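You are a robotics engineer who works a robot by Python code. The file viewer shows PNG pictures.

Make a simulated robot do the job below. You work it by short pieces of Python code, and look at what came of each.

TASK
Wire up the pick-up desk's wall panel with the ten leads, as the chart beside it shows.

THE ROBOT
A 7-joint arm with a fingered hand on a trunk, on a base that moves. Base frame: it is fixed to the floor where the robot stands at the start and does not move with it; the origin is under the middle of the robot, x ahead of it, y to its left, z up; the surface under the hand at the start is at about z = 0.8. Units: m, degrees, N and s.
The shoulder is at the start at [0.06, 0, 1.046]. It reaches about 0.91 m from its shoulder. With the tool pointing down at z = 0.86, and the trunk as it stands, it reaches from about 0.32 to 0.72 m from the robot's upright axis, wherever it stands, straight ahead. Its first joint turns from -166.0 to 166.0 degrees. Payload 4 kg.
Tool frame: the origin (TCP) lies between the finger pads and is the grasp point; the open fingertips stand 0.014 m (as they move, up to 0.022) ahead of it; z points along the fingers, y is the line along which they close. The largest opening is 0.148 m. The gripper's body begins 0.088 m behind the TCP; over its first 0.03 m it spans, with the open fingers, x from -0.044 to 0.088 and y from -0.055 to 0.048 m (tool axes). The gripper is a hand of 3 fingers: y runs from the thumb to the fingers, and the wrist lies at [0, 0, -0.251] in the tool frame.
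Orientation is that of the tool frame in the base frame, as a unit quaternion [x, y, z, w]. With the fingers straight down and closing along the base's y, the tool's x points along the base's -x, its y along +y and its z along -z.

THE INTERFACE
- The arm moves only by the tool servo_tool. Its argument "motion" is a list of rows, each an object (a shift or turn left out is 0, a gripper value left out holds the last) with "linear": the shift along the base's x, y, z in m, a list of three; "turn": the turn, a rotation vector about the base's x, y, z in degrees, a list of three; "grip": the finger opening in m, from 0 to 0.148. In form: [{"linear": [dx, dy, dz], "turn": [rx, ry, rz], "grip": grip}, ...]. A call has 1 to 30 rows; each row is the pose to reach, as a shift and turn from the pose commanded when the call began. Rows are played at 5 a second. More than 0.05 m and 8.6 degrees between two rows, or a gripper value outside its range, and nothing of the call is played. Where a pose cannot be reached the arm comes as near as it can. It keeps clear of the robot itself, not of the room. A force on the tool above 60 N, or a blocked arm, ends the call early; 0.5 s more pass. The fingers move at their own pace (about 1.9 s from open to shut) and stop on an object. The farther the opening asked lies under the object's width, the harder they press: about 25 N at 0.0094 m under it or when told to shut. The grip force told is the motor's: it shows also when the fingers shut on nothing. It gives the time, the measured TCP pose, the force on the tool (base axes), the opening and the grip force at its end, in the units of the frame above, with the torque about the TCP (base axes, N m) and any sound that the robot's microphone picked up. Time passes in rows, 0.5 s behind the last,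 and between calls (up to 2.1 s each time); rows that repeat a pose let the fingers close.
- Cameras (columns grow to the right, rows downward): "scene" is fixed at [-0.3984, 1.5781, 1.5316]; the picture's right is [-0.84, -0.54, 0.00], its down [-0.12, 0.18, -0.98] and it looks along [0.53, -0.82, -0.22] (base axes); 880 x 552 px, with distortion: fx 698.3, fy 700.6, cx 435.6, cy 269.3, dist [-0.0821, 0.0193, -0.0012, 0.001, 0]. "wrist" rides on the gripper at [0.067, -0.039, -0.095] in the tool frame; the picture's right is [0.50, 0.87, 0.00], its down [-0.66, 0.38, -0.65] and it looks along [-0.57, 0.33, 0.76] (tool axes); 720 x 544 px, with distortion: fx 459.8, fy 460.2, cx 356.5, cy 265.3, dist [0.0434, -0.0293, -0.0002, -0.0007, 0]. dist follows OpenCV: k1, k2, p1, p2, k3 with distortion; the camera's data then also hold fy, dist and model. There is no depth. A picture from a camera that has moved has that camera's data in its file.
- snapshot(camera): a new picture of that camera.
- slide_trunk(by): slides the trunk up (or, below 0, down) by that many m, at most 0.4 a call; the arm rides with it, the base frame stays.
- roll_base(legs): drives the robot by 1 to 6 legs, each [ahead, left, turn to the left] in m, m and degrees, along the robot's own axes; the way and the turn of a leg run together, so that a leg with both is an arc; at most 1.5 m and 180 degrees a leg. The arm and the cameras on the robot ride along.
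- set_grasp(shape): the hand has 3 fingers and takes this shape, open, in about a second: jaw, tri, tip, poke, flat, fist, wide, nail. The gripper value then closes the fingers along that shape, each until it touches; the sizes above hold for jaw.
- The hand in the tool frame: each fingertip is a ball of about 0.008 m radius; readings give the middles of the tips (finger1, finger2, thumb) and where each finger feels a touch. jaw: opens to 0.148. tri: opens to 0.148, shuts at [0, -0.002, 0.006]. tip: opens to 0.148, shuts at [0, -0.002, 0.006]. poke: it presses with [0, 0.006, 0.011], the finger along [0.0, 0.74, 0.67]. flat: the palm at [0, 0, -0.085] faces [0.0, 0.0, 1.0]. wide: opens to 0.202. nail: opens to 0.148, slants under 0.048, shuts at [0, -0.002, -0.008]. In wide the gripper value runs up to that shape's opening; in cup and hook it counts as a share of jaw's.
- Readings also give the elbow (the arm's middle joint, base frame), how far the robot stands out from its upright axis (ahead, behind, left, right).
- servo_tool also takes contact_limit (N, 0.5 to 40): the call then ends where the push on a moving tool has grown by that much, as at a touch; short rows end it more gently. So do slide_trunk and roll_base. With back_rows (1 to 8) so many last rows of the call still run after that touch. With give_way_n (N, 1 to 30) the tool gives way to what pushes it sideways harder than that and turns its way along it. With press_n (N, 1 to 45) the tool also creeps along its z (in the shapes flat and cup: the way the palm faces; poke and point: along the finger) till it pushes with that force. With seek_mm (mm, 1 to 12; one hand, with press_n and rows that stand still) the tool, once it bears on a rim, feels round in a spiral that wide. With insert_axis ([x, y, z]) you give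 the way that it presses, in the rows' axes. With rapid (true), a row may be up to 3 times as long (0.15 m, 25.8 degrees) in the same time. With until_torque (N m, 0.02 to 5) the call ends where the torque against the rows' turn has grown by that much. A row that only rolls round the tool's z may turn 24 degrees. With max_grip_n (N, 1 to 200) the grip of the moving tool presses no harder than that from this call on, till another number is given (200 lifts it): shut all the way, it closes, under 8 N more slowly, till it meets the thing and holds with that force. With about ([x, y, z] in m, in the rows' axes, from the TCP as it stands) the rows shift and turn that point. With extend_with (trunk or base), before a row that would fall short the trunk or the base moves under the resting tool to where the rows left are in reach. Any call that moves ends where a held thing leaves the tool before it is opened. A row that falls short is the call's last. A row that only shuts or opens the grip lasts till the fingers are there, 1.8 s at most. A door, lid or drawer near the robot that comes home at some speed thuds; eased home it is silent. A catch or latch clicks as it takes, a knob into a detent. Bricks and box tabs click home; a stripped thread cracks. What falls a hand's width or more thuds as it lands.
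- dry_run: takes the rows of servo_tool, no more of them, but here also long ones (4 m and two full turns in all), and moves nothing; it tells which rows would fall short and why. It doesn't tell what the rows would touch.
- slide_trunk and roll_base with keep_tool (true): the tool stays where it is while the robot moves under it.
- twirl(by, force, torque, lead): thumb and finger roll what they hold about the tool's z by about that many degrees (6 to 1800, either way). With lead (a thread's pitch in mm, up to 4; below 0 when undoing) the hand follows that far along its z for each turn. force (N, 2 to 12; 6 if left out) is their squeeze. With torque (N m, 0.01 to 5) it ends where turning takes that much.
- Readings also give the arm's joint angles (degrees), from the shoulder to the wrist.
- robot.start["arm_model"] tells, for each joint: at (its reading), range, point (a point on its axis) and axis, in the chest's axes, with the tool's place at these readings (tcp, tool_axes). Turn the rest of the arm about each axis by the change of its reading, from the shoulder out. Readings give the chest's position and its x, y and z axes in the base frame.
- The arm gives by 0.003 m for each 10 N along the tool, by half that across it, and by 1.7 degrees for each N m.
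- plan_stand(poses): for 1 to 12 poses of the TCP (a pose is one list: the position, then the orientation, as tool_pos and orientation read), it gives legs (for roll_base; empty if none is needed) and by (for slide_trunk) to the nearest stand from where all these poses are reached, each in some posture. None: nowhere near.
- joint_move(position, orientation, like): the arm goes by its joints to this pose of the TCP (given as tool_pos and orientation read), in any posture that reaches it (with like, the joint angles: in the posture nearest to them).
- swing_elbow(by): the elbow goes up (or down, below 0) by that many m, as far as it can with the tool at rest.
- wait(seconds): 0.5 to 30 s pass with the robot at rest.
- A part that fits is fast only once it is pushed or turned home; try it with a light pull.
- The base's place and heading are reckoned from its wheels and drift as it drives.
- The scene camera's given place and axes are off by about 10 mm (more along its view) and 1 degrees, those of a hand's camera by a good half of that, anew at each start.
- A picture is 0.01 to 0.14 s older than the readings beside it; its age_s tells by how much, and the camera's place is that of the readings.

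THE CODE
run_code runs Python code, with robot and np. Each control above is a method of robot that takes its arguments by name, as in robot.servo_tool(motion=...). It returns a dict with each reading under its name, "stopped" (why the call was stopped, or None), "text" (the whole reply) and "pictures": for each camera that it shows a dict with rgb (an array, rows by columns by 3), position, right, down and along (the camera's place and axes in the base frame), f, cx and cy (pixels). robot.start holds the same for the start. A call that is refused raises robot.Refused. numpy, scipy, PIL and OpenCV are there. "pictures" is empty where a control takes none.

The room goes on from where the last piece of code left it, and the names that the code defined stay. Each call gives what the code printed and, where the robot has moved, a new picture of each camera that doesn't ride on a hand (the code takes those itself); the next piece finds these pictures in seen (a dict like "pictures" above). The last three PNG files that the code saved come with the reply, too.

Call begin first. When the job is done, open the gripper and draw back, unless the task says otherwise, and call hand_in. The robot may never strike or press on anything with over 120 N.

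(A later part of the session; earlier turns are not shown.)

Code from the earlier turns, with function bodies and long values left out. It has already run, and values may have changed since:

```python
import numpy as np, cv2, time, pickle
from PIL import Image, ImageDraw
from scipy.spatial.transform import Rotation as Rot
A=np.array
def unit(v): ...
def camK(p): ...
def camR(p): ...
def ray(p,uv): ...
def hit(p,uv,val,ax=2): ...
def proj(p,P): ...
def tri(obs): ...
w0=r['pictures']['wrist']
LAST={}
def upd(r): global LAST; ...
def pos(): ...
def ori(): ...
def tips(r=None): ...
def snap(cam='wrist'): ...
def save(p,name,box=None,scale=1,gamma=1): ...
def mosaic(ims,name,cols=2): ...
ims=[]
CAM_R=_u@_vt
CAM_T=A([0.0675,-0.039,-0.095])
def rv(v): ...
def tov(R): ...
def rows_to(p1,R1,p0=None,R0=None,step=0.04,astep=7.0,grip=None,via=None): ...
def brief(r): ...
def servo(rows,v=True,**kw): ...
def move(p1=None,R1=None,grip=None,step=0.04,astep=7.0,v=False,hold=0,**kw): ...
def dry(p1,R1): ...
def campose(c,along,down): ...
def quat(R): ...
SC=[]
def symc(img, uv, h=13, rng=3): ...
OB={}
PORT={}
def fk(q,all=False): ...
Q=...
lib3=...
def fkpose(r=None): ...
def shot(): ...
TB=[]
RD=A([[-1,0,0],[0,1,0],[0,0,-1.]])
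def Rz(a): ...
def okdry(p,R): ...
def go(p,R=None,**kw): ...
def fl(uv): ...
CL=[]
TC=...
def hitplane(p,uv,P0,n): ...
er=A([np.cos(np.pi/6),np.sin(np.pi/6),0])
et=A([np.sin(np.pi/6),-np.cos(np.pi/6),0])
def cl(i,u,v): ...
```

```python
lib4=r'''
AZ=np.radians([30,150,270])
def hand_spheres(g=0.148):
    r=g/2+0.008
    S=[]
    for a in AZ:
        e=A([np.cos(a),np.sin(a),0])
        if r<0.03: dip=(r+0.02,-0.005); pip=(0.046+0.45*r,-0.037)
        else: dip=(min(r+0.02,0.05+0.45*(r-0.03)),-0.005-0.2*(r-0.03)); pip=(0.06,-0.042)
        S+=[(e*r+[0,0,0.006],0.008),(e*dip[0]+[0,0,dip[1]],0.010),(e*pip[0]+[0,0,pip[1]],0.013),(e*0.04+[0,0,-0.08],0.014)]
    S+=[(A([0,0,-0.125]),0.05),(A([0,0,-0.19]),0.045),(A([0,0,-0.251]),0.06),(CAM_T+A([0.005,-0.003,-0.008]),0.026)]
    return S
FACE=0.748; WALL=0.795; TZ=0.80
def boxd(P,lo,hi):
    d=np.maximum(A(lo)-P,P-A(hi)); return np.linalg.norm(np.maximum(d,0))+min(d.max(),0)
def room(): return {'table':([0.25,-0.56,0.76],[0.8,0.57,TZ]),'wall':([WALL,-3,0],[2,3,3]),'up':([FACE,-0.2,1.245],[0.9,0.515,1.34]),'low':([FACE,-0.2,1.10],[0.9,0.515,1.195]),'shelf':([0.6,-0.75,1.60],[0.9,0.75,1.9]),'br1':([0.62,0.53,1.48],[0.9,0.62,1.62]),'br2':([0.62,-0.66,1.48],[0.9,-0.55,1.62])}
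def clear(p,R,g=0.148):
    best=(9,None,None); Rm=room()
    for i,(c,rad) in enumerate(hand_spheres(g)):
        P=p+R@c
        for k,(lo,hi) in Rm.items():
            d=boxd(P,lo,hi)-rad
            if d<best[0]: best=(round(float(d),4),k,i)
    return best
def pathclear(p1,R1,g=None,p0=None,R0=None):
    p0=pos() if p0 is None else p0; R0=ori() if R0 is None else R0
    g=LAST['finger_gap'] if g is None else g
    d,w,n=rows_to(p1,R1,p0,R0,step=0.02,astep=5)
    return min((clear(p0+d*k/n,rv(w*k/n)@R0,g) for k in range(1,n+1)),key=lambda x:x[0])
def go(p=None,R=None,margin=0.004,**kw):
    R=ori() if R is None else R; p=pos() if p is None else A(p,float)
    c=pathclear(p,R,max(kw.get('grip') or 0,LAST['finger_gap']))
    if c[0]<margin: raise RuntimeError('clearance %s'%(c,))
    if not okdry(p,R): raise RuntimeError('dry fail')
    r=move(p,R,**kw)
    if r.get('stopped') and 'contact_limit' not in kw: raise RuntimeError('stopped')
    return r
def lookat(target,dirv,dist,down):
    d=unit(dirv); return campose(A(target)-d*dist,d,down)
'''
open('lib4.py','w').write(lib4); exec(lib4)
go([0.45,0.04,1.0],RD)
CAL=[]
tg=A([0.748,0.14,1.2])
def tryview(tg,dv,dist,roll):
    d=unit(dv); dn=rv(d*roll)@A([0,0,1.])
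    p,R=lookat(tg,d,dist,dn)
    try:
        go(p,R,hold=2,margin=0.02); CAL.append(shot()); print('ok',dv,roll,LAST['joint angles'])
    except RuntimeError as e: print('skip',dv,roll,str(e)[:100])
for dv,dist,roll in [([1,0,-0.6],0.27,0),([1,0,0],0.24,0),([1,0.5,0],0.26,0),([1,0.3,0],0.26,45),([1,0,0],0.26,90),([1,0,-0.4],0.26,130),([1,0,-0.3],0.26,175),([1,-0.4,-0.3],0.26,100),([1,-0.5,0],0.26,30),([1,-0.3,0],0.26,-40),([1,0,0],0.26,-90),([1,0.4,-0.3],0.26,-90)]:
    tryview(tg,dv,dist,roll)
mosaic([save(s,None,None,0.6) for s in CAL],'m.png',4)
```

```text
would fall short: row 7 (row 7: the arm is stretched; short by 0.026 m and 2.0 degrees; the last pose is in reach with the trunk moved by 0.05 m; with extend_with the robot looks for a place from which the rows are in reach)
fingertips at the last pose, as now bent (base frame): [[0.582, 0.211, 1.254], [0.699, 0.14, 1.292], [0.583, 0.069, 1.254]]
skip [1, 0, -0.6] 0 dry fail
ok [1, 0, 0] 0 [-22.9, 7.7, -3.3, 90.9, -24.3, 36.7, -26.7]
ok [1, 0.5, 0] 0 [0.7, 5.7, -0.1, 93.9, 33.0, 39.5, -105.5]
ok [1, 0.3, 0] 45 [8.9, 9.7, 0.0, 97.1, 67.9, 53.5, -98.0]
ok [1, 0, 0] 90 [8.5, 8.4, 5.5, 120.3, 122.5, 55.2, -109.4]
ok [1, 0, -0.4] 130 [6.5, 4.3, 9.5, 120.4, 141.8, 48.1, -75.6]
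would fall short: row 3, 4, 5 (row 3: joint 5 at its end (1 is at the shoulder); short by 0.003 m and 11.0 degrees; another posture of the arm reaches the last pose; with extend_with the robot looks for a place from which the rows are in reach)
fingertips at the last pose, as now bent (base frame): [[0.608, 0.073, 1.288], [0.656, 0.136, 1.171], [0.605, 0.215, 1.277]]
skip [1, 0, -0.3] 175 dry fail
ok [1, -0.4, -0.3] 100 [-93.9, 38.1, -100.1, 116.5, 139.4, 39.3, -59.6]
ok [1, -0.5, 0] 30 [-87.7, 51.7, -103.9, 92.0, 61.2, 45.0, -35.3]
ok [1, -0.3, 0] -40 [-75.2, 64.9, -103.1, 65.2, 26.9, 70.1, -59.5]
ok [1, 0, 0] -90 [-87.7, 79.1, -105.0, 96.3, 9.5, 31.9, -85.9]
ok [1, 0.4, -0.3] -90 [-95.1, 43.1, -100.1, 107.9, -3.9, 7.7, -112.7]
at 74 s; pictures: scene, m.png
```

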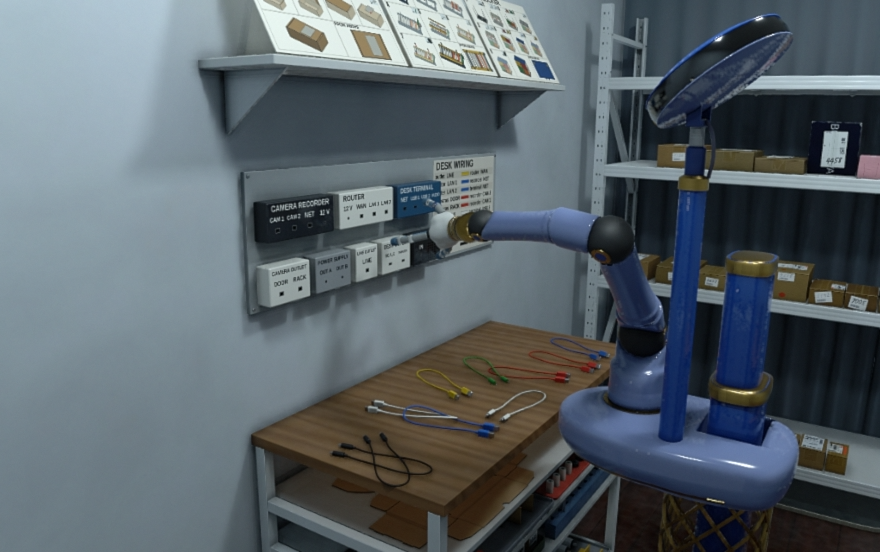

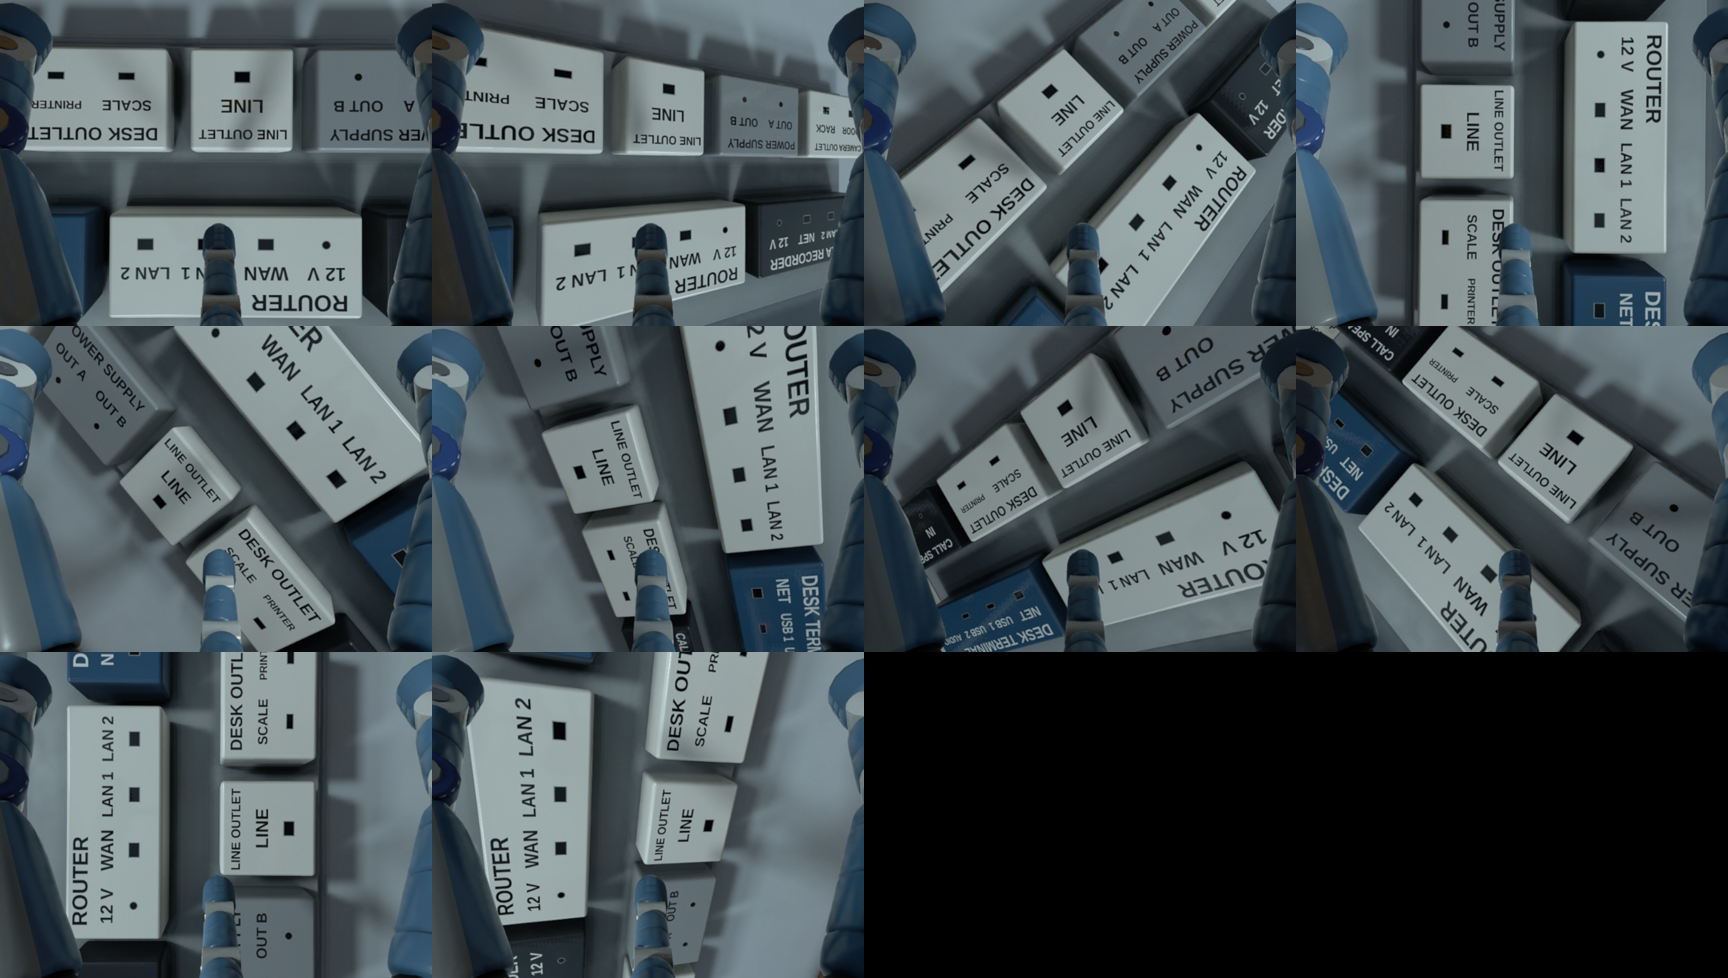

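```python
from scipy.optimize import least_squares
PORT['AUDIO']=PORT['USB2']+[0,-0.052,0]
names=list(PORT)
views=SC+CAL
MEAS=[]
for k,l in OB.items():
    for i,c,q in l:
        if q>0.9: MEAS.append((i,names.index(k),c))
for j,s in enumerate(CAL):
    for k in names:
        uv=proj(s,PORT[k])
        if not(25<uv[0]<695 and 25<uv[1]<519): continue
        dist=np.linalg.norm(PORT[k]-s['position'])
        c,q=symc(s['rgb'],uv,h=int(0.0115*460/dist),rng=8)
        g=cv2.cvtColor(s['rgb'],cv2.COLOR_RGB2GRAY).astype(float)
        u,v=int(c[0]),int(c[1]); 
        if q>0.95 and g[v-1:v+2,u-1:u+2].mean()<50 and k in('R12','WAN','LAN1','LAN2','LINE','SCALE','PRINTER','OUTA','OUTB','RACK','TNET','USB1'): MEAS.append((len(SC)+j,names.index(k),c))
print(len(MEAS))
def srcs(s):
    P,R=fk(s['q']); P=P+s['chest']
    Rc=camR(s)@CAM_R.T
    return [(P,R),(s['tp'],s['tR']),(s['position']-Rc@CAM_T,Rc)]
S3=[srcs(s) for s in views]
for a,b in[(0,1),(0,2),(1,2)]:
    D=A([np.r_[(x[a][0]-x[b][0])*1000,tov(x[a][1]@x[b][1].T)] for x in S3]); print(a,b,D.mean(0),D.std(0))
def mkcam(P,R,ex):
    Rc=R@CAM_R@rv(ex[3:6]); c=dict(TC); c.update(position=P+R@(CAM_T+ex[:3]/1000),right=Rc[:,0],down=Rc[:,1],along=Rc[:,2]); return c
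def fused(x,w=(0.5,0.25,0.25)):
    P=sum(wi*a[0] for wi,a in zip(w,x)); R=rv(sum(wi*tov(a[1]@x[0][1].T) for wi,a in zip(w,x)))@x[0][1]; return P,R
F0=[fused(x) for x in S3]; nv=len(views); npn=len(names)
def unpack(x): return x[:6],x[6:6+3*npn].reshape(-1,3)/1000+A([PORT[k] for k in names]),x[6+3*npn:].reshape(-1,6)
def resid(x):
    ex,X,dv=unpack(x)
    cams=[mkcam(F0[i][0]+dv[i,:3]/1000,rv(dv[i,3:])@F0[i][1],ex) for i in range(nv)]
    r=[(proj(cams[i],X[k])-c)/0.25 for i,k,c in MEAS]
    return np.r_[np.concatenate(r),(dv[:,:3]/0.6).ravel(),(dv[:,3:]/0.07).ravel(),ex[:3]/6,ex[3:]/0.7,(X[:,0]-X[:,0].mean())*1000/1.5]
sol=least_squares(resid,np.zeros(6+3*npn+6*nv),loss='soft_l1')
ex,X,dv=unpack(sol.x); cov=np.linalg.inv(sol.jac.T@sol.jac)
print('ex',ex,np.sqrt(np.diag(cov))[:6]); rr=sol.fun[:2*len(MEAS)]*0.25; print('px',np.median(abs(rr)),abs(rr).max())
for k,x in zip(names,X): print(k,x)
print(dv.round(2))
for a in range(3):
    D=A([np.r_[(F0[i][0]+dv[i,:3]/1000-S3[i][a][0])*1000,tov(rv(dv[i,3:])@F0[i][1]@S3[i][a][1].T)] for i in range(nv)]); print(a,D.mean(0),D.std(0))
```

```text
76
0 1 [-0.2641 -0.2721  0.2374  0.0441 -0.0043 -0.0217] [0.6971 0.6804 0.7634 0.0577 0.0938 0.0817]
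0 2 [ 0.0321 -1.2491  0.6735  0.0479 -0.01   -0.0082] [1.0623 0.8455 0.7131 0.0749 0.0661 0.0664]
1 2 [ 0.2962 -0.977   0.4361  0.0037 -0.0058  0.0135] [1.1866 0.7394 0.9054 0.085  0.1071 0.0813]
ex [-4.9389 -0.8558 -2.9324  0.0179 -0.0982 -0.2133] [0.8571 0.7387 0.9737 0.0866 0.0681 0.0901]
px 0.03401800022326995 0.5452965864751818
LAN2 [0.7477 0.0775 1.2791]
TNET [ 0.7478 -0.0067  1.2789]
USB1 [ 0.7478 -0.0586  1.2788]
USB2 [ 0.748  -0.1106  1.2787]
SCALE [0.7479 0.0608 1.1341]
PRINTER [0.748  0.0008 1.1339]
IN [ 0.748  -0.0893  1.1338]
R12 [0.7479 0.2335 1.2795]
WAN [0.7478 0.1815 1.2793]
LAN1 [0.7479 0.1295 1.2792]
OUTB [0.7479 0.2608 1.1346]
LINE [0.748  0.1608 1.1343]
CNET [0.7479 0.3715 1.2797]
C12 [0.7479 0.3195 1.2797]
RACK [0.748  0.4108 1.1348]
OUTA [0.748  0.3208 1.1346]
CAM1 [0.7476 0.4755 1.28  ]
CAM2 [0.7475 0.4235 1.2797]
DOOR [0.7481 0.4708 1.1349]
AUDIO [ 0.7479 -0.1625  1.2786]
[[ 0.04 -0.27 -0.35  0.04  0.02  0.  ]
 [ 0.28  0.12  0.2  -0.01 -0.02 -0.01]
 [ 0.08 -0.17  0.48  0.   -0.02 -0.01]
 [ 0.2  -0.03  0.12 -0.02  0.01  0.  ]
 [-0.06 -0.02 -0.25 -0.01  0.01  0.  ]
 [-0.04  0.08  0.12  0.07  0.01  0.  ]
 [ 0.05  0.1   0.09 -0.   -0.01  0.01]
 [-0.   -0.   -0.    0.    0.    0.  ]
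 [ 0.   -0.   -0.    0.    0.    0.  ]
 [-0.   -0.   -0.    0.   -0.    0.  ]
 [ 0.    0.   -0.   -0.   -0.   -0.  ]
 [-0.04  0.06 -0.06 -0.06 -0.    0.01]
 [-0.79  0.11 -0.35 -0.    0.   -0.02]
 [ 0.    0.    0.    0.    0.    0.  ]
 [ 0.    0.    0.    0.    0.    0.  ]]
0 [ 0.0397  0.3788 -0.2272 -0.0227  0.0037  0.0064] [0.4234 0.3532 0.3705 0.0427 0.0335 0.0325]
1 [-0.2244  0.1067  0.0102  0.0215 -0.0006 -0.0153] [0.5047 0.4528 0.5178 0.0529 0.0686 0.0564]
2 [ 0.0718 -0.8703  0.4463  0.0252 -0.0064 -0.0019] [0.8642 0.5568 0.6111 0.0519 0.0539 0.0459]
at 74 s; pictures: none, as the robot has not moved
```

```python
M0=[m for m in MEAS if m[0]<len(SC)]
for it in range(2):
    MEAS=list(M0)
    for j,s in enumerate(CAL):
        cam=mkcam(*F0[len(SC)+j],ex)
        for ki,k in enumerate(names):
            uv=proj(cam,X[ki])
            if not(25<uv[0]<695 and 25<uv[1]<519): continue
            dist=np.linalg.norm(X[ki]-s['position'])
            c,q=symc(s['rgb'],uv,h=int(0.0115*460/dist),rng=6 if it==0 else 2)
            g=cv2.cvtColor(s['rgb'],cv2.COLOR_RGB2GRAY).astype(float)
            u,v=int(c[0]),int(c[1]); 
            if q>0.93 and g[v-1:v+2,u-1:u+2].mean()<60 and k in('R12','WAN','LAN1','LAN2','LINE','SCALE','PRINTER','OUTA','OUTB','RACK','TNET','USB1'): MEAS.append((len(SC)+j,ki,c))
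    print(len(MEAS),np.bincount([m[0] for m in MEAS]))
    sol=least_squares(resid,sol.x,loss='soft_l1')
    ex,X,dv=unpack(sol.x); cov=np.linalg.inv(sol.jac.T@sol.jac)
    print('ex',ex,np.sqrt(np.diag(cov))[:6]); rr=sol.fun[:2*len(MEAS)]*0.25; print('px',np.median(abs(rr)),abs(rr).max())
for k,x in zip(names,X): print(k,x)
print(dv.round(2))
for a in range(3):
    D=A([np.r_[(F0[i][0]+dv[i,:3]/1000-S3[i][a][0])*1000,tov(rv(dv[i,3:])@F0[i][1]@S3[i][a][1].T)] for i in range(nv)]); print(a,D.mean(0),D.std(0))
TCC=mkcam(np.zeros(3),np.eye(3),ex)
for t in [[0.0189,0.0109,0.006], [-0.0189, 0.0109, 0.006], [0, -0.0218, 0.006]]: print(proj(TCC,t))
```

```text
124 [ 8 11 11 11  6  7  9  6  9  6 10  7  8  7  8]
ex [-5.3191 -0.7166 -3.2212  0.0082 -0.079  -0.2056] [0.4796 0.3566 0.7212 0.0379 0.0384 0.0781]
px 0.02852751298010503 0.7630508554720095
124 [ 8 11 11 11  6  7  9  6  9  6 10  7  8  7  8]
ex [-5.2976 -0.7324 -3.2086  0.0033 -0.0786 -0.2069] [0.4791 0.3572 0.7209 0.0379 0.0385 0.0781]
px 0.029046075612257027 0.7806197819460081
LAN2 [0.7478 0.0776 1.2799]
TNET [ 0.748  -0.0066  1.2798]
USB1 [ 0.7479 -0.0585  1.2796]
USB2 [ 0.7481 -0.1106  1.2796]
SCALE [0.748  0.0608 1.1349]
PRINTER [0.7481 0.0008 1.1347]
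IN [ 0.7481 -0.0893  1.1345]
R12 [0.7479 0.2335 1.2801]
WAN [0.7479 0.1816 1.2801]
LAN1 [0.7479 0.1296 1.28  ]
OUTB [0.748  0.2608 1.1353]
LINE [0.748  0.1609 1.135 ]
CNET [0.7478 0.3715 1.2803]
C12 [0.7479 0.3195 1.2803]
RACK [0.7479 0.4108 1.1355]
OUTA [0.7481 0.3208 1.1353]
CAM1 [0.7475 0.4755 1.2806]
CAM2 [0.7475 0.4235 1.2804]
DOOR [0.7481 0.4708 1.1355]
AUDIO [ 0.7479 -0.1625  1.2794]
[[ 0.09 -0.29 -0.14  0.04  0.01 -0.  ]
 [ 0.31  0.14  0.41 -0.03 -0.02 -0.02]
 [ 0.08 -0.18  0.68 -0.02 -0.01 -0.01]
 [ 0.16 -0.03  0.26 -0.04  0.02 -0.  ]
 [-0.11 -0.05 -0.16 -0.02  0.01  0.  ]
 [-0.02  0.09  0.32  0.04  0.01 -0.  ]
 [ 0.05  0.12  0.29 -0.03 -0.03 -0.01]
 [ 0.08 -0.18 -0.03  0.04  0.   -0.  ]
 [ 0.22  0.86 -0.09  0.06 -0.01  0.02]
 [ 0.12 -0.16 -0.05  0.06  0.01 -0.  ]
 [ 0.17  0.51 -0.86 -0.03 -0.   -0.01]
 [ 0.02  0.29  0.17 -0.08  0.    0.03]
 [-0.92 -0.17 -0.07 -0.04 -0.   -0.01]
 [-0.64 -0.54 -0.42  0.09  0.   -0.01]
 [-0.2  -0.09 -0.46  0.    0.01  0.01]]
0 [ 0.0205  0.4019 -0.2385 -0.0217  0.0029  0.0056] [0.5443 0.5078 0.518  0.0555 0.0318 0.0373]
1 [-0.2436  0.1298 -0.0011  0.0225 -0.0013 -0.0161] [0.4983 0.5504 0.5634 0.0747 0.0707 0.0504]
2 [ 0.0526 -0.8472  0.4349  0.0262 -0.0071 -0.0027] [0.8504 0.5814 0.6739 0.0583 0.0546 0.0503]
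[442.7497 186.151 ]
[367.8148 278.7419]
[297.5854 185.7465]
at 74 s; pictures: none, as the robot has not moved
```

```python
EX=ex.copy(); PORT={k:X[i].copy() for i,k in enumerate(names)}
pickle.dump((EX,PORT),open('cal.pkl','wb'))
lib5=r'''
def shot():
    p=dict(snap()); p['tp']=pos(); p['tR']=ori(); p['tips']=tips(); p['q']=A(LAST['joint angles']); p['chest']=A(LAST['chest position']); p['cax']=A(LAST['chest axes']); p['xyh']=LAST['robot x, y, heading']; p['t']=LAST['time']
    P,R=fused(srcs(p)); c=mkcam(P,R,EX); c.update(rgb=p['rgb'],P=P,R=R,raw=p,tips=p['tips'])
    return c
def srcs(s):
    P,R=fk(s['q']); h=Rz(s['xyh'][2]) if BASEMOVED else np.eye(3)
    P=h@P+s['chest']; R=h@R
    Rc=camR(s)@CAM_R.T
    return [(P,R),(s['tp'],s['tR']),(s['position']-Rc@CAM_T,Rc)]
BASEMOVED=False
def recal(s):
    P,R=fused(srcs(s)); c=mkcam(P,R,EX); c.update(rgb=s['rgb'],P=P,R=R,raw=s,tips=s['tips']); return c
def jm(p,R,like=None):
    kw={} if like is None else {'like':[float(x) for x in like]}
    r=upd(robot.joint_move(position=[float(x) for x in p],orientation=quat(R),**kw)); print(brief(r),r['joint angles']); return r
def grip(g,n=2,v=True,**kw): return servo([{'grip':float(g)}]*n,v=v,**kw)
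'''
open('lib5.py','w').write(lib5); exec(lib5)
go([0.50,0.05,1.15],ori())
jm([0.48,0.0,1.05],RD,[0,10,0,90,0,80,-90])
go([0.42,0.0,0.84],RD,grip=0.012); grip(0.012)
r=move([0.42,0.0,0.805],RD,step=0.002,contact_limit=2,v=True); print(r['text'])
print(fkpose()[0])
go([0.42,0,0.87],RD,margin=-0.01,grip=0.148)
YV=[]
for a in [0,60,130,-60]:
    R=Rz(a)@RD; p=A([0.51,0.05,0.808])-R@(CAM_T+CAM_R[:,2]*0.165)
    try:
        go(p,R,hold=2); YV.append(shot()); print(a,LAST['joint angles'])
    except RuntimeError as e: print(e)
mosaic([save(s,None,(180,120,540,400),2,0.7) for s in YV],'m.png',2)
```

```text
t=80 pos=[0.4812, -0.0008, 1.0505] F=[0.1, -0.5, 0.4] gap=0.1468 gf=0.1 [-0.7, 11.4, -0.8, 97.2, 0.4, 71.4, -90.3]
t=83 pos=[0.4215, -0.0008, 0.8386] F=[0.15, 0.03, 0.35] gap=0.0170 gf=12.7
t=86 pos=[0.418, 0.002, 0.8153] F=[0.6, 0.1, 0.5] gap=0.0134 gf=0.1 STOPPED: stopped in row 14: the force on the tool changed by as much as was asked; the commanded pose now lies on the row's line, as far along as the tool got | touch: [[0.0099, 0.0071, 0.0149], -, -] | stopped in row 14: the force on the tool changed by as much as was asked; the commanded pose now lies on the row's line, as far along as the tool got
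time: 86.2
tool_pos: [0.418, 0.002, 0.8153]
orientation: [-0.002, 1.0, -0.003, 0.002]
contact_force: [0.6, 0.1, 0.5]
torque: [0.03, 0.02, -0.04]
finger_gap: 0.0134
gripper_force: 0.1
shape: jaw
fingertips: [[0.0115, 0.0067, 0.0057], [-0.0119, 0.0077, 0.0048], [-0.0003, -0.0141, 0.0056]]
touch: [[0.0099, 0.0071, 0.0149], -, -]
joint angles: [-0.6, 25.0, -0.1, 127.7, -0.5, 27.1, -89.1]
elbow: [0.2346, 0.0023, 1.3377]
joints allow a turn about the tool's z of: [320.0, -140.0]
trunk travel left (down, up): [-0.482, 0.108]
robot x, y, heading: [-0.0009, -0.0023, -0.1]
stands out: [0.471, 0.285, 0.326, 0.261]
chest position: [0.0002, 0.0006, 1.0468]
chest axes: [[1.0, 0.0, 0.0], [0.0, 1.0, -0.0001], [0.0, 0.0001, 1.0]]
stopped in row 14: the force on the tool changed by as much as was asked; the commanded pose now lies on the row's line, as far along as the tool got
[0.4173 0.0026 0.8153]
0 [-3.9, 29.7, 1.3, 112.5, -1.3, 37.8, -84.0]
60 [10.5, 33.9, 16.9, 106.7, -14.1, 41.7, -135.9]
130 [39.5, 58.9, 67.2, 99.8, -60.2, 65.5, -172.6]
would fall short: row 2, 3, 4, 5, 6, 7, 8, 9, 10, 11, 12, 13, 14, 15, 16, 17, 18 (row 2: joint 7 at its end (1 is at the shoulder); short by 0.004 m and 10.0 degrees; another posture of the arm reaches the last pose; with extend_with the robot looks for a place from which the rows are in reach)
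fingertips at the last pose, as now bent (base frame): [[0.485, 0.148, 0.831], [0.555, 0.025, 0.831], [0.413, 0.025, 0.831]]
dry fail
at 93 s; pictures: scene, m.png
```

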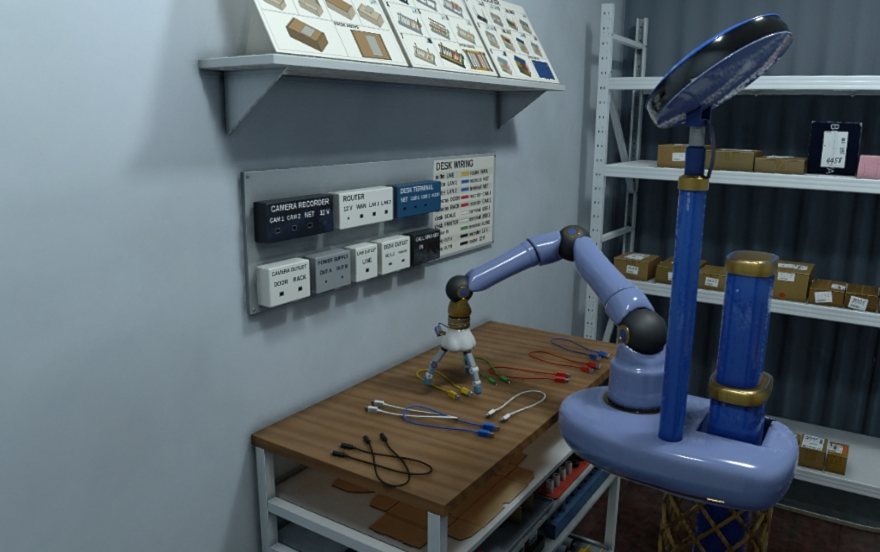

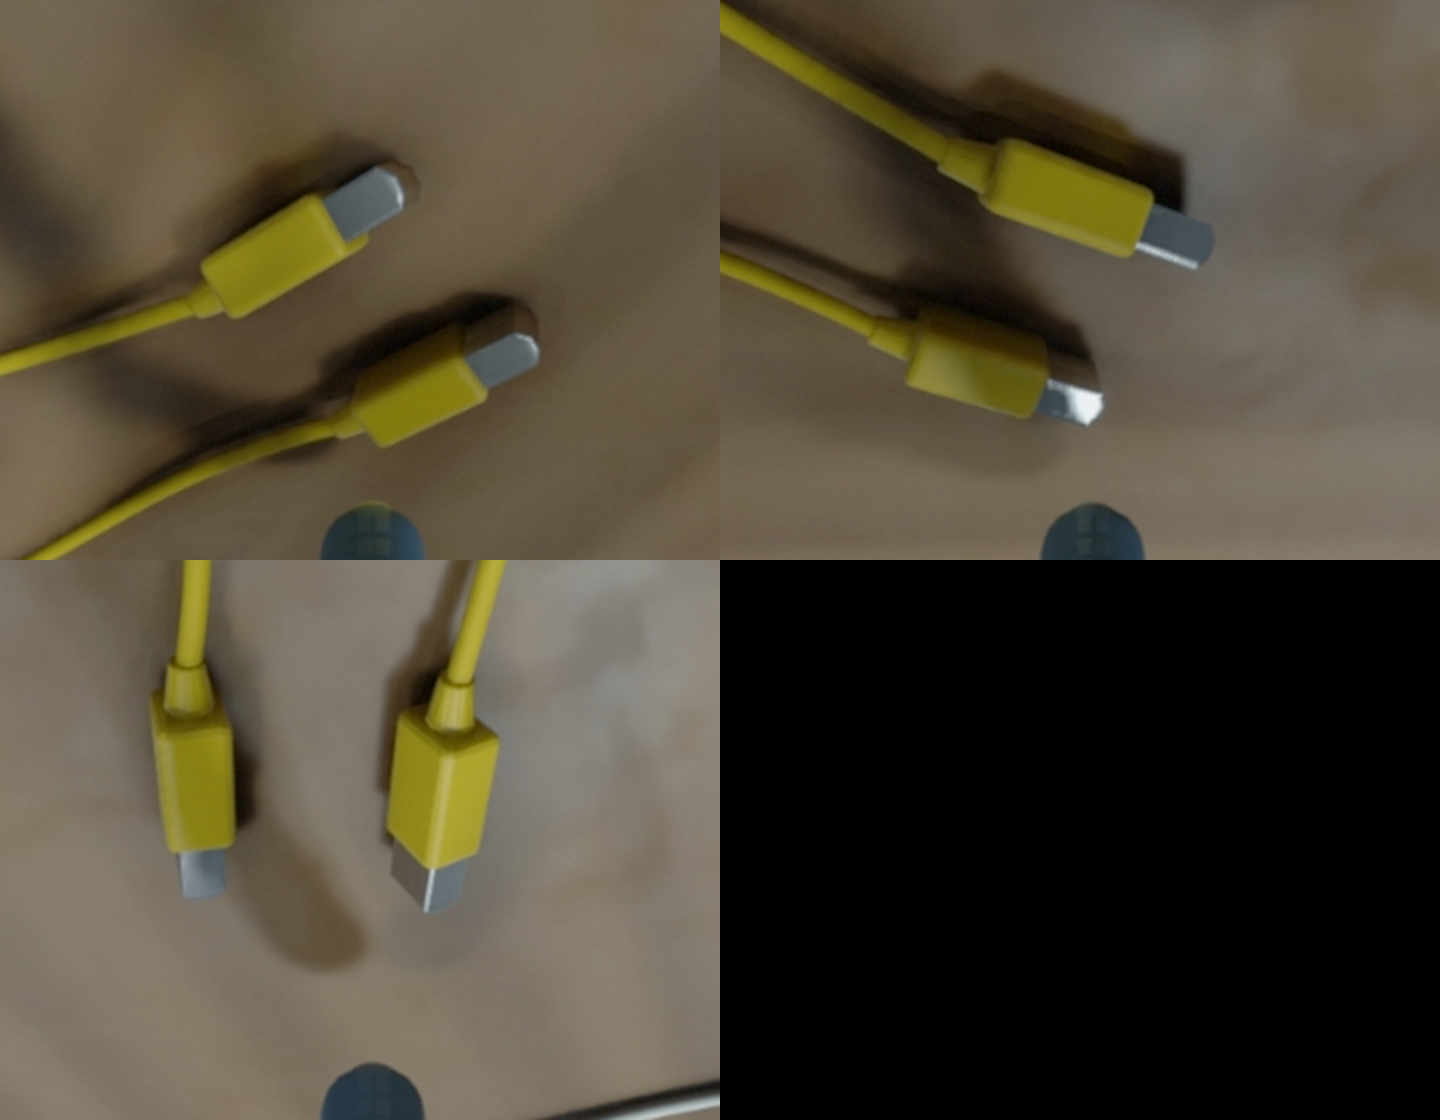

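```python
lib6=r'''
from scipy.ndimage import map_coordinates
DIM={'rj':dict(L=0.025,W=0.015,N=0.0112,T=0.0135,tw=0.0117,tn=0.008,ch=0.002,rnd=False),
     'usb':dict(L=0.025,W=0.016,N=0.009,T=0.0105,tw=0.012,tn=0.0045,ch=0.0012,rnd=False),
     'aud':dict(L=0.025,W=0.0112,N=0.0112,T=0.014,tw=0.0035,tn=0.0035,ch=0.001,rnd=True),
     'dc':dict(L=0.025,W=0.0112,N=0.0112,T=0.010,tw=0.0055,tn=0.0055,ch=0.001,rnd=True)}
KIND={'yellow':'rj','red':'rj','blue':'rj','white':'usb','green':'aud','black':'dc'}
def ring(x,w,n,rnd):
    if rnd:
        t=np.arange(24)*2*np.pi/24; return np.c_[np.full(24,x),w/2*np.cos(t),n/2*np.sin(t)]
    return A([[x,w/2,n/2],[x,-w/2,n/2],[x,-w/2,-n/2],[x,w/2,-n/2]])
def parts(D):
    e=0.0 if D['rnd'] else 0.0004
    return [('body',ring(-D['L'],D['W']-e,D['N']-e,D['rnd']),ring(0,D['W']-e,D['N']-e,D['rnd']),D['rnd']),
            ('boot',ring(-D['L']-0.009,0.0056,0.0056,True),ring(-D['L'],0.008,0.008,True),True),
            ('tip',ring(0,D['tw'],D['tn'],D['rnd']),ring(D['T']-D['ch'],D['tw'],D['tn'],D['rnd']),D['rnd']),
            ('nose',ring(D['T']-D['ch'],D['tw'],D['tn'],D['rnd']),ring(D['T'],max(D['tw']-2*D['ch'],0.001),max(D['tn']-2*D['ch'],0.001),D['rnd']),D['rnd'])]
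def planes(a,b):
    n=len(a); c=(a.mean(0)+b.mean(0))/2; Ns=[];ds=[]
    for i in range(n):
        j=(i+1)%n; N=unit(np.cross(a[j]-a[i],b[i]-a[i]))
        if N@(a[i]-c)<0: N=-N
        Ns.append(N); ds.append(N@a[i])
    Ns+=[A([-1.,0,0]),A([1.,0,0])]; ds+=[-a[0,0],b[0,0]]
    return A(Ns),A(ds)
def occl_poly(o,P,Ns,ds):
    d=P-o; den=d@Ns.T; num=(ds-0.00015)-Ns@o
    with np.errstate(divide='ignore',invalid='ignore'): t=num/den
    t0=np.where(den<0,t,-9).max(1); t1=np.where(den>0,t,9).min(1)
    return (t0<t1)&(t0<0.999)&(t1>0)
def finger_balls(cam):
    B=[]
    if 'tips' not in cam: return B
    for t in cam['tips']:
        r=np.hypot(t[0],t[1]); e=A([t[0],t[1],0])/r; dip=e*(r+0.0195)+[0,0,-0.005]; pip=e*(0.046+0.45*min(r,0.035))+[0,0,-0.037]
        if r>0.04: dip=e*(0.05+0.45*(r-0.03))+[0,0,-0.005-0.2*(r-0.03)]
        for s in np.linspace(0,1,5): B.append((cam['P']+cam['R']@(t*(1-s)+dip*s),0.0102))
        for s in np.linspace(0.2,1,5): B.append((cam['P']+cam['R']@(dip*(1-s)+pip*s),0.0105))
    return B
def edge_pts(D,cam,P,R,ds_=0.0008):
    o=R.T@(A(cam['position'])-P); PS=parts(D); PL=[planes(a,b) for _,a,b,_ in PS]
    X=[];Tn=[];K=[];C=[]
    for (nm,a,b,rnd),(Ns,ds) in zip(PS,PL):
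        n=len(a); front=(Ns@o-ds)>0; E=[]; cen=(a.mean(0)+b.mean(0))/2
        for i in range(n):
            j=(i+1)%n; f0,f1=front[i-1],front[i]
            if f0!=f1: E.append((a[i],b[i],1))
            elif f0 and not rnd and nm!='nose': E.append((a[i],b[i],0))
            for rg,fc,skip in((a,front[n],nm=='nose' or nm=='boot'),(b,front[n+1],nm=='tip' or nm=='boot')):
                if skip: continue
                if f1!=fc: E.append((rg[i],rg[j],1))
                elif f1: E.append((rg[i],rg[j],0))
        for p,q,sil in E:
            m=max(1,int(round(np.linalg.norm(q-p)/ds_)))
            for s in (np.arange(m)+.5)/m:
                X.append(p+(q-p)*s); Tn.append(unit(q-p)); C.append(cen)
                K.append({'body':(1,0),'boot':(1,4),'tip':(3,2),'nose':(3,2)}[nm][sil])
    X=A(X);Tn=A(Tn);K=A(K);C=A(C); vis=np.ones(len(X),bool)
    for Ns,ds in PL: vis&=~occl_poly(o,X,Ns,ds)
    Xw=X@R.T+P; d=Xw-cam['position']; Ld=np.linalg.norm(d,axis=1); d/=Ld[:,None]
    for c,rad in finger_balls(cam):
        v=c-cam['position']; t=d@v; h=v@v-t*t
        vis&=~((h<rad*rad)&(t-np.sqrt(np.maximum(rad*rad-h,0))<Ld))
    X,Tn,K,C=X[vis],Tn[vis],K[vis],C[vis]
    if len(X)==0: return X,np.zeros((0,2)),K
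    u=proj(cam,X@R.T+P); t=proj(cam,(X+Tn*1e-4)@R.T+P)-u; nrm=np.c_[-t[:,1],t[:,0]]; nrm/=np.linalg.norm(nrm,axis=1)[:,None]+1e-12
    nrm*=np.sign(((u-proj(cam,C@R.T+P))*nrm).sum(1))[:,None]
    return X,nrm,K   # K: 0 body silhouette,1 body crease,2 tip silhouette,3 tip crease,4 boot silhouette
def sig(x): return 1/(1+np.exp(-np.clip(x,-30,30)))
def likeness(rgb,col):
    f=cv2.GaussianBlur(rgb.astype(np.float32),(0,0),0.6); r,g,b=f[...,0],f[...,1],f[...,2]; s=r+g+b+20
    if col=='yellow': return sig(((np.minimum(r,g)-b)/s-0.20)/0.035)
    if col=='red': return sig(((r-g)/s-0.24)/0.04)
    if col=='green': return sig(((g-np.maximum(r,b))/s-0.09)/0.025)
    if col=='blue': return sig(((b-g)/s-0.16)/0.025)*sig(((b-r)/s-0.27)/0.04)
    if col=='white': return sig((0.04-abs(r-b+4)/s)/0.012)*sig((g-65)/12)
    if col=='black': return sig((0.03-abs(r-b+2)/s)/0.012)*sig((55-g)/8)
def prep(cam,col):
    key='prep_'+col
    if key not in cam:
        f=np.sqrt(cam['rgb'].astype(np.float32)/255); out=[]; Lk=likeness(cam['rgb'],col)
        for sg in (2.2,0.9):
            g=cv2.GaussianBlur(f,(0,0),sg); gx=cv2.Sobel(g,cv2.CV_32F,1,0)/8*sg; gy=cv2.Sobel(g,cv2.CV_32F,0,1)/8*sg
            l=cv2.GaussianBlur(Lk.astype(np.float32),(0,0),sg)
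            out.append(np.dstack([(gx*gx).sum(2),(gx*gy).sum(2),(gy*gy).sum(2),cv2.Sobel(l,cv2.CV_32F,1,0)/8*sg]).astype(np.float32)); out.append((cv2.Sobel(l,cv2.CV_32F,0,1)/8*sg).astype(np.float32))
        cam[key]=out
    return cam[key]
WE=A([0.7,0.35,0.8,0.3,0.5]); WL=A([3.0,0,0,0,1.5])
def score_batch(cam,col,X,nrm,K,Ps,Rs,lev):
    if len(X)==0: return np.zeros(len(Ps))
    Xw=np.einsum('nij,mj->nmi',Rs,X)+Ps[:,None]
    uv=proj(cam,Xw.reshape(-1,3)).reshape(len(Ps),len(X),2).astype(np.float32)
    pr=prep(cam,col); J=cv2.remap(pr[2*lev],uv[...,0].copy(),uv[...,1].copy(),cv2.INTER_LINEAR); ly=cv2.remap(pr[2*lev+1],uv[...,0].copy(),uv[...,1].copy(),cv2.INTER_LINEAR)
    nx,ny=nrm[:,0],nrm[:,1]
    m=np.sqrt(np.maximum(J[...,0]*nx*nx+2*J[...,1]*nx*ny+J[...,2]*ny*ny,0)); m=m/(m+0.04)
    return (m*WE[K]).sum(1)+(-(J[...,3]*nx+ly*ny)*WL[K]).sum(1)
def fitplug(cams,col,P,R,sp=0.002,sa=(15,6,6),prior=None,D=None,iters=22,n=500,seed=0):
    D=D or DIM[KIND[col]]; rng=np.random.default_rng(seed); c0=A([-D['L']/2,0,0])
    C=P+R@c0; R0=R.copy(); mu=np.zeros(6); sa=list(sa)
    if D['rnd']: sa[0]=1e-3
    S=np.diag(np.r_[np.ones(3)*sp*1000,sa]**2)
    def pose(x):
        Rs=R0@Rot.from_rotvec(np.radians(x[:,3:])).as_matrix(); return C+x[:,:3]/1000-Rs@c0,Rs
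    for it in range(iters):
        if it%3==0:
            Pm,Rm=pose(mu[None]); E=[edge_pts(D,c,Pm[0],Rm[0]) for c in cams]
        x=rng.multivariate_normal(mu,S,n); x[0]=mu; Ps,Rs=pose(x); lev=0 if it<iters*0.45 else 1
        s=sum(score_batch(c,col,*e,Ps,Rs,lev) for c,e in zip(cams,E))
        if prior is not None: s=s-prior(Ps,Rs)
        el=x[np.argsort(-s)[:n//10]]; d=el-mu; S=0.35*S+0.65*d.T@d/len(el)+np.diag([1e-4]*3+[1e-9 if D['rnd'] else 1e-3,1e-3,1e-3]); mu=el.mean(0)
    Pm,Rm=pose(mu[None]); npts=sum(len(e[0]) for e in E)
    return Pm[0],Rm[0],float(s.max()),npts
def fitmulti(cams,col,P,R,rolls=(0,),**kw):
    out=[fitplug(cams,col,P,R@rv([a,0,0]),seed=i,**kw) for i,a in enumerate(rolls)]
    out.sort(key=lambda o:-o[2]); return out[0]
def overlay(cam,col,P,R,half=90,scale=3,gamma=0.6,D=None,extra=(),draw=True):
    D=D or DIM[KIND[col]]; c=proj(cam,P+R@A([-0.008,0,0])); x0,y0=int(c[0]-half),int(c[1]-half)
    im=save(cam,None,(x0,y0,x0+2*half,y0+2*half),scale,gamma); dr=ImageDraw.Draw(im)
    if draw:
        X,nrm,K=edge_pts(D,cam,P,R,0.001)
        if len(X):
            for (u,v),k in zip((proj(cam,X@R.T+P)+0.5-[x0,y0])*scale,K): dr.ellipse((u-1,v-1,u+1,v+1),fill=(255,0,255) if k in(0,1,4) else (0,255,255))
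    for Q in extra:
        u,v=(proj(cam,Q)+0.5-[x0,y0])*scale; dr.line((u-6,v,u+6,v),fill=(0,255,0)); dr.line((u,v-6,u,v+6),fill=(0,255,0))
    dr.text((2,2),'%d,%d x%g'%(x0,y0,scale),fill=(255,255,255))
    return im
def frame(a,w):
    a=unit(a); w=A(w,float); w=unit(w-a*(w@a)); return np.stack([a,w,np.cross(a,w)],1)
'''
open('lib6.py','w').write(lib6); exec(lib6)
t=time.time(); ims=[]; YP=[]
for f,b in [((345,225),(215,295)),((478,370),(365,415))]:
    Pf=hit(YV[0],(180+f[0]/2,120+f[1]/2),0.81); Pb=hit(YV[0],(180+b[0]/2,120+b[1]/2),0.81)
    P,R,s,n=fitmulti(YV,'yellow',Pf,frame(Pf-Pb,[0,0,1]),rolls=(0,20,-20)); print(P,R[:,0],R[:,1],s,n); YP.append((P,R))
    ims+=[overlay(c,'yellow',P,R,half=80) for c in YV]
print(time.time()-t); mosaic(ims,'m.png',3)
```

```text
[0.5027 0.0405 0.8098] [-0.9173  0.3978 -0.0192] [-0.197  -0.4114  0.8899] 387.9960794935006 754
[0.5196 0.0792 0.809 ] [-0.9132  0.4062 -0.0319] [-0.1325 -0.2221  0.966 ] 335.6537828184411 749
13.996688604354858
at 93 s; pictures: m.png
```

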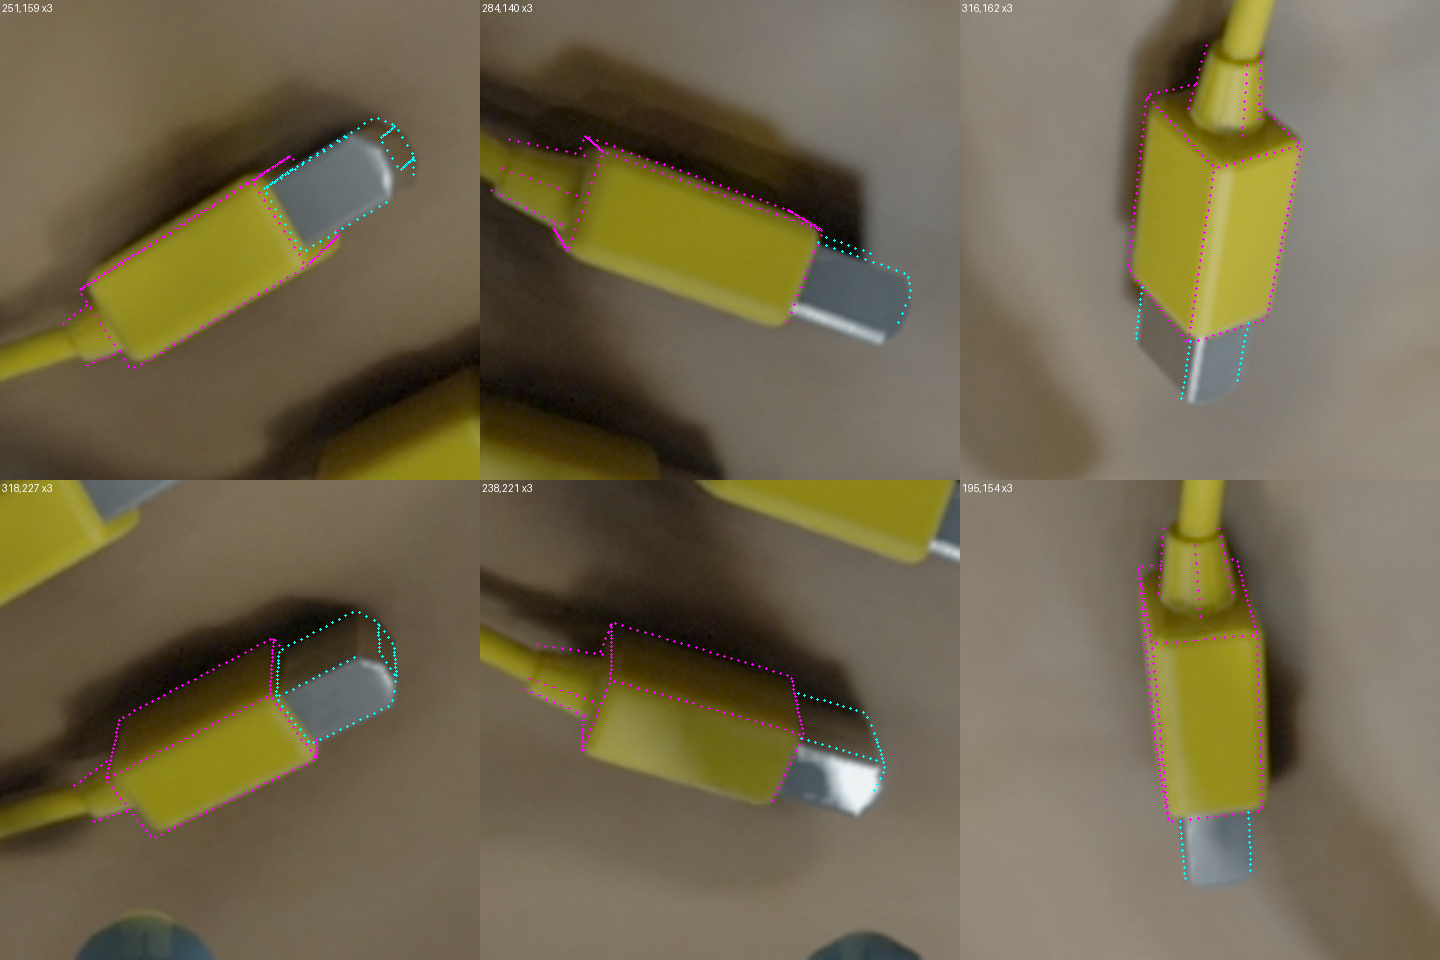

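```python
lib6=lib6.replace("f0,f1=front[i-1],front[i]","f0,f1=front[(i-1)%n],front[i]"); open('lib6.py','w').write(lib6); exec(lib6)
def fitdims(cams,col,poses,keys,rounds=2):
    D=dict(DIM[KIND[col]])
    for rd in range(rounds):
        poses=[fitplug(cams,col,P,R,sp=0.0006,sa=(3,2,2),D=D,iters=14,n=300)[:2] for P,R in poses]
        for k in keys:
            best=[]
            for d in np.arange(-0.0015,0.00151,0.00025):
                D2=dict(D); D2[k]+=d
                if D['rnd'] and k=='W': D2['N']=D2['W']
                if D['rnd'] and k=='tw': D2['tn']=D2['tw']
                s=0;m=0
                for P,R in poses:
                    for c in cams:
                        e=edge_pts(D2,c,P,R); s+=score_batch(c,col,*e,P[None],R[None],1)[0]; m+=len(e[0])
                best.append((s/m,d,D2))
            D=max(best,key=lambda x:x[0])[2]
        print({k:round(float(v),5) for k,v in D.items()})
    return D,poses
DIM['rj'].update(L=0.024)
D,YP=fitdims(YV,'yellow',YP,['L','W','N','T','tw','tn'])
ims=[]
for P,R in YP:
    print(P,R[:,0],R[:,1]); ims+=[overlay(c,'yellow',P,R,half=80,D=D) for c in YV]
mosaic(ims,'m.png',3)
```

```text
{'L': 0.024, 'W': 0.0145, 'N': 0.01145, 'T': 0.012, 'tw': 0.01045, 'tn': 0.0075, 'ch': 0.002, 'rnd': 0.0}
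{'L': 0.024, 'W': 0.0145, 'N': 0.0117, 'T': 0.011, 'tw': 0.00895, 'tn': 0.00825, 'ch': 0.002, 'rnd': 0.0}
[0.5032 0.0402 0.8103] [-0.9172  0.3983 -0.0138] [-0.1921 -0.4114  0.891 ]
[0.5199 0.0784 0.8102] [-0.9138  0.4058 -0.0148] [-0.1369 -0.2734  0.9521]
at 93 s; pictures: m.png
```

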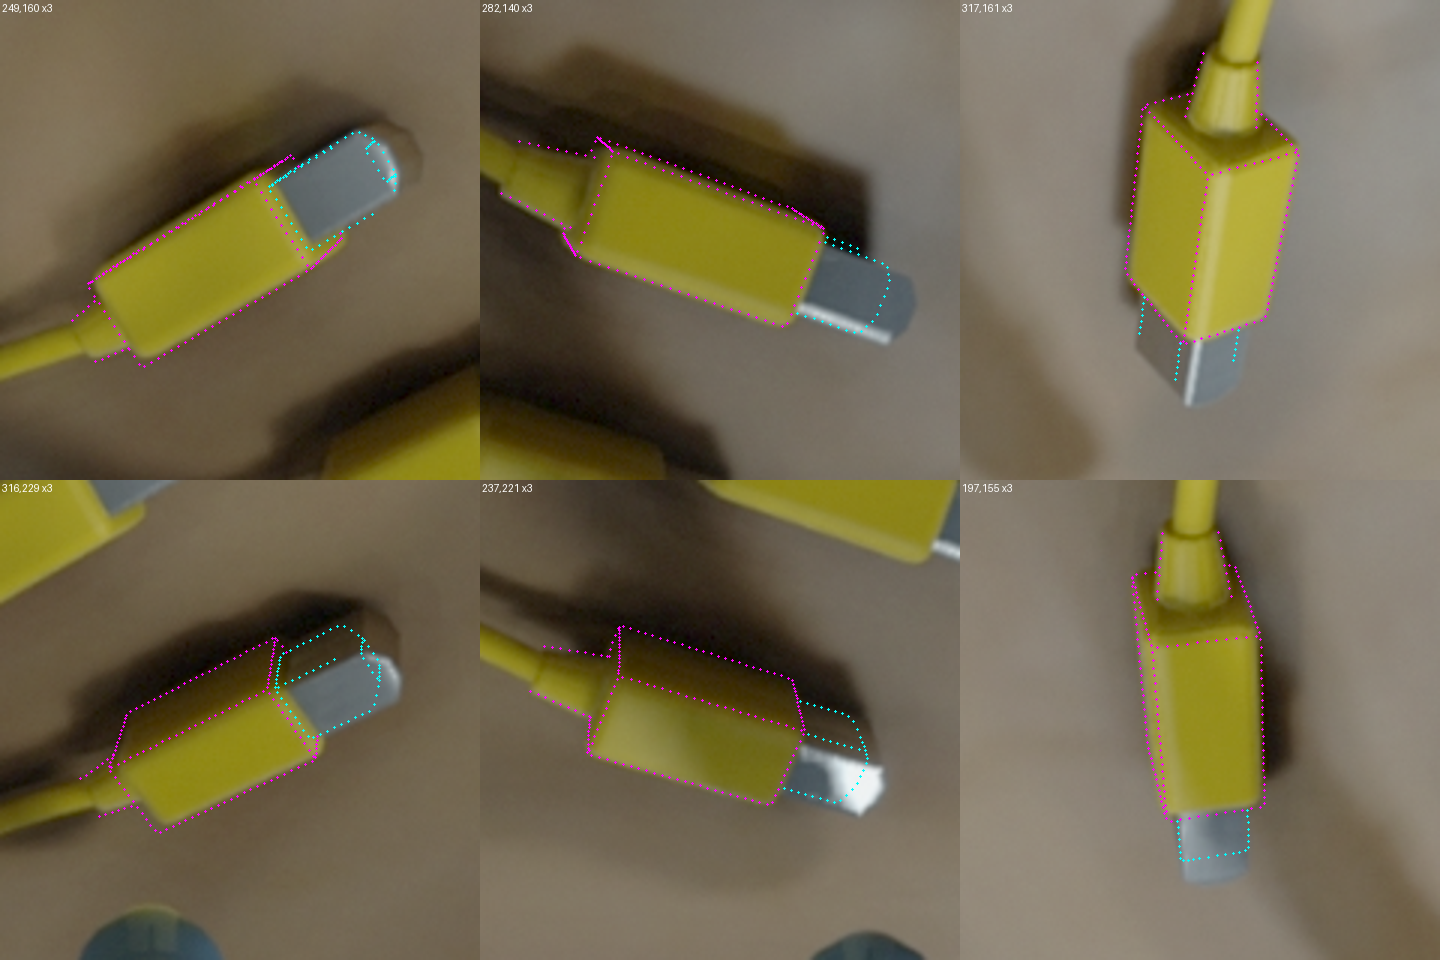

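```python
DIM['rj'].update(L=0.024,W=0.0147,N=0.0112,T=0.014,tw=0.0117,tn=0.008)
for k in DIM: DIM[k]['L']=0.024
lib6=lib6.replace("-D['L']-0.009,0.0056,0.0056","-D['L']-0.008,0.0054,0.0054"); _D=DIM; exec(lib6); DIM=_D
def fpose():
    P,R=fkpose(); h=Rz(LAST['robot x, y, heading'][2]) if BASEMOVED else np.eye(3)
    P0,R0=fk(LAST['joint angles']); P=h@P0+A(LAST['chest position']); R=h@R0
    return 0.6*P+0.4*pos(), rv(0.4*tov(ori()@R.T))@R
def rows_to(p1,R1,p0=None,R0=None,step=0.04,astep=7.0,grip=None,via=None):
    if p0 is None: p0,R0=fpose()
    d=A(p1,float)-p0; w=tov(R1@R0.T)
    n=int(max(1,np.ceil(np.linalg.norm(d)/step),np.ceil(np.linalg.norm(w)/astep)))
    return d,w,n
def Rdown(ydir):
    y=unit([ydir[0],ydir[1],0]); z=A([0,0,-1.]); return np.stack([np.cross(y,z),y,z],1)
P,R=YP[0]; a=unit([R[0,0],R[1,0],0]); c=P-0.012*R[:,0]
Rg=Rdown([a[1],-a[0]]); print(Rg)
pg=c-Rg@A([0,-0.0045,0]); pg[2]=0.816
go(pos()+[0,0,0.04]); go(pg+[0,0,0.06],Rz(50)@RD); go(pg+[0,0,0.04],Rg,grip=0.036); grip(0.036)
go(pg+[0,0,0.008],Rg,hold=1,step=0.01); go(pg,Rg,margin=-0.01,step=0.004,contact_limit=3,v=True)
s=shot(); print(s['P']-pg,LAST['joint angles'])
overlay(s,'yellow',P,R,half=170,scale=2.5).save('a.png')
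```

```text
[[-0.9172  0.3983  0.    ]
 [ 0.3983  0.9172  0.    ]
 [ 0.      0.     -1.    ]]
t=100 pos=[0.5168, 0.0383, 0.8555] F=[-0.21, -0.09, 0.3] gap=0.0349 gf=0.1
t=102 pos=[0.5156, 0.0411, 0.8152] F=[0.5, 0.4, 1.9] gap=0.0351 gf=0.1 | touch: [[0.0202, 0.0123, 0.0147], -, -]
[-0.0012  0.002   0.    ] [26.5, 44.1, 42.1, 105.7, -40.4, 46.2, -29.5]
at 102 s; pictures: scene, a.png
```

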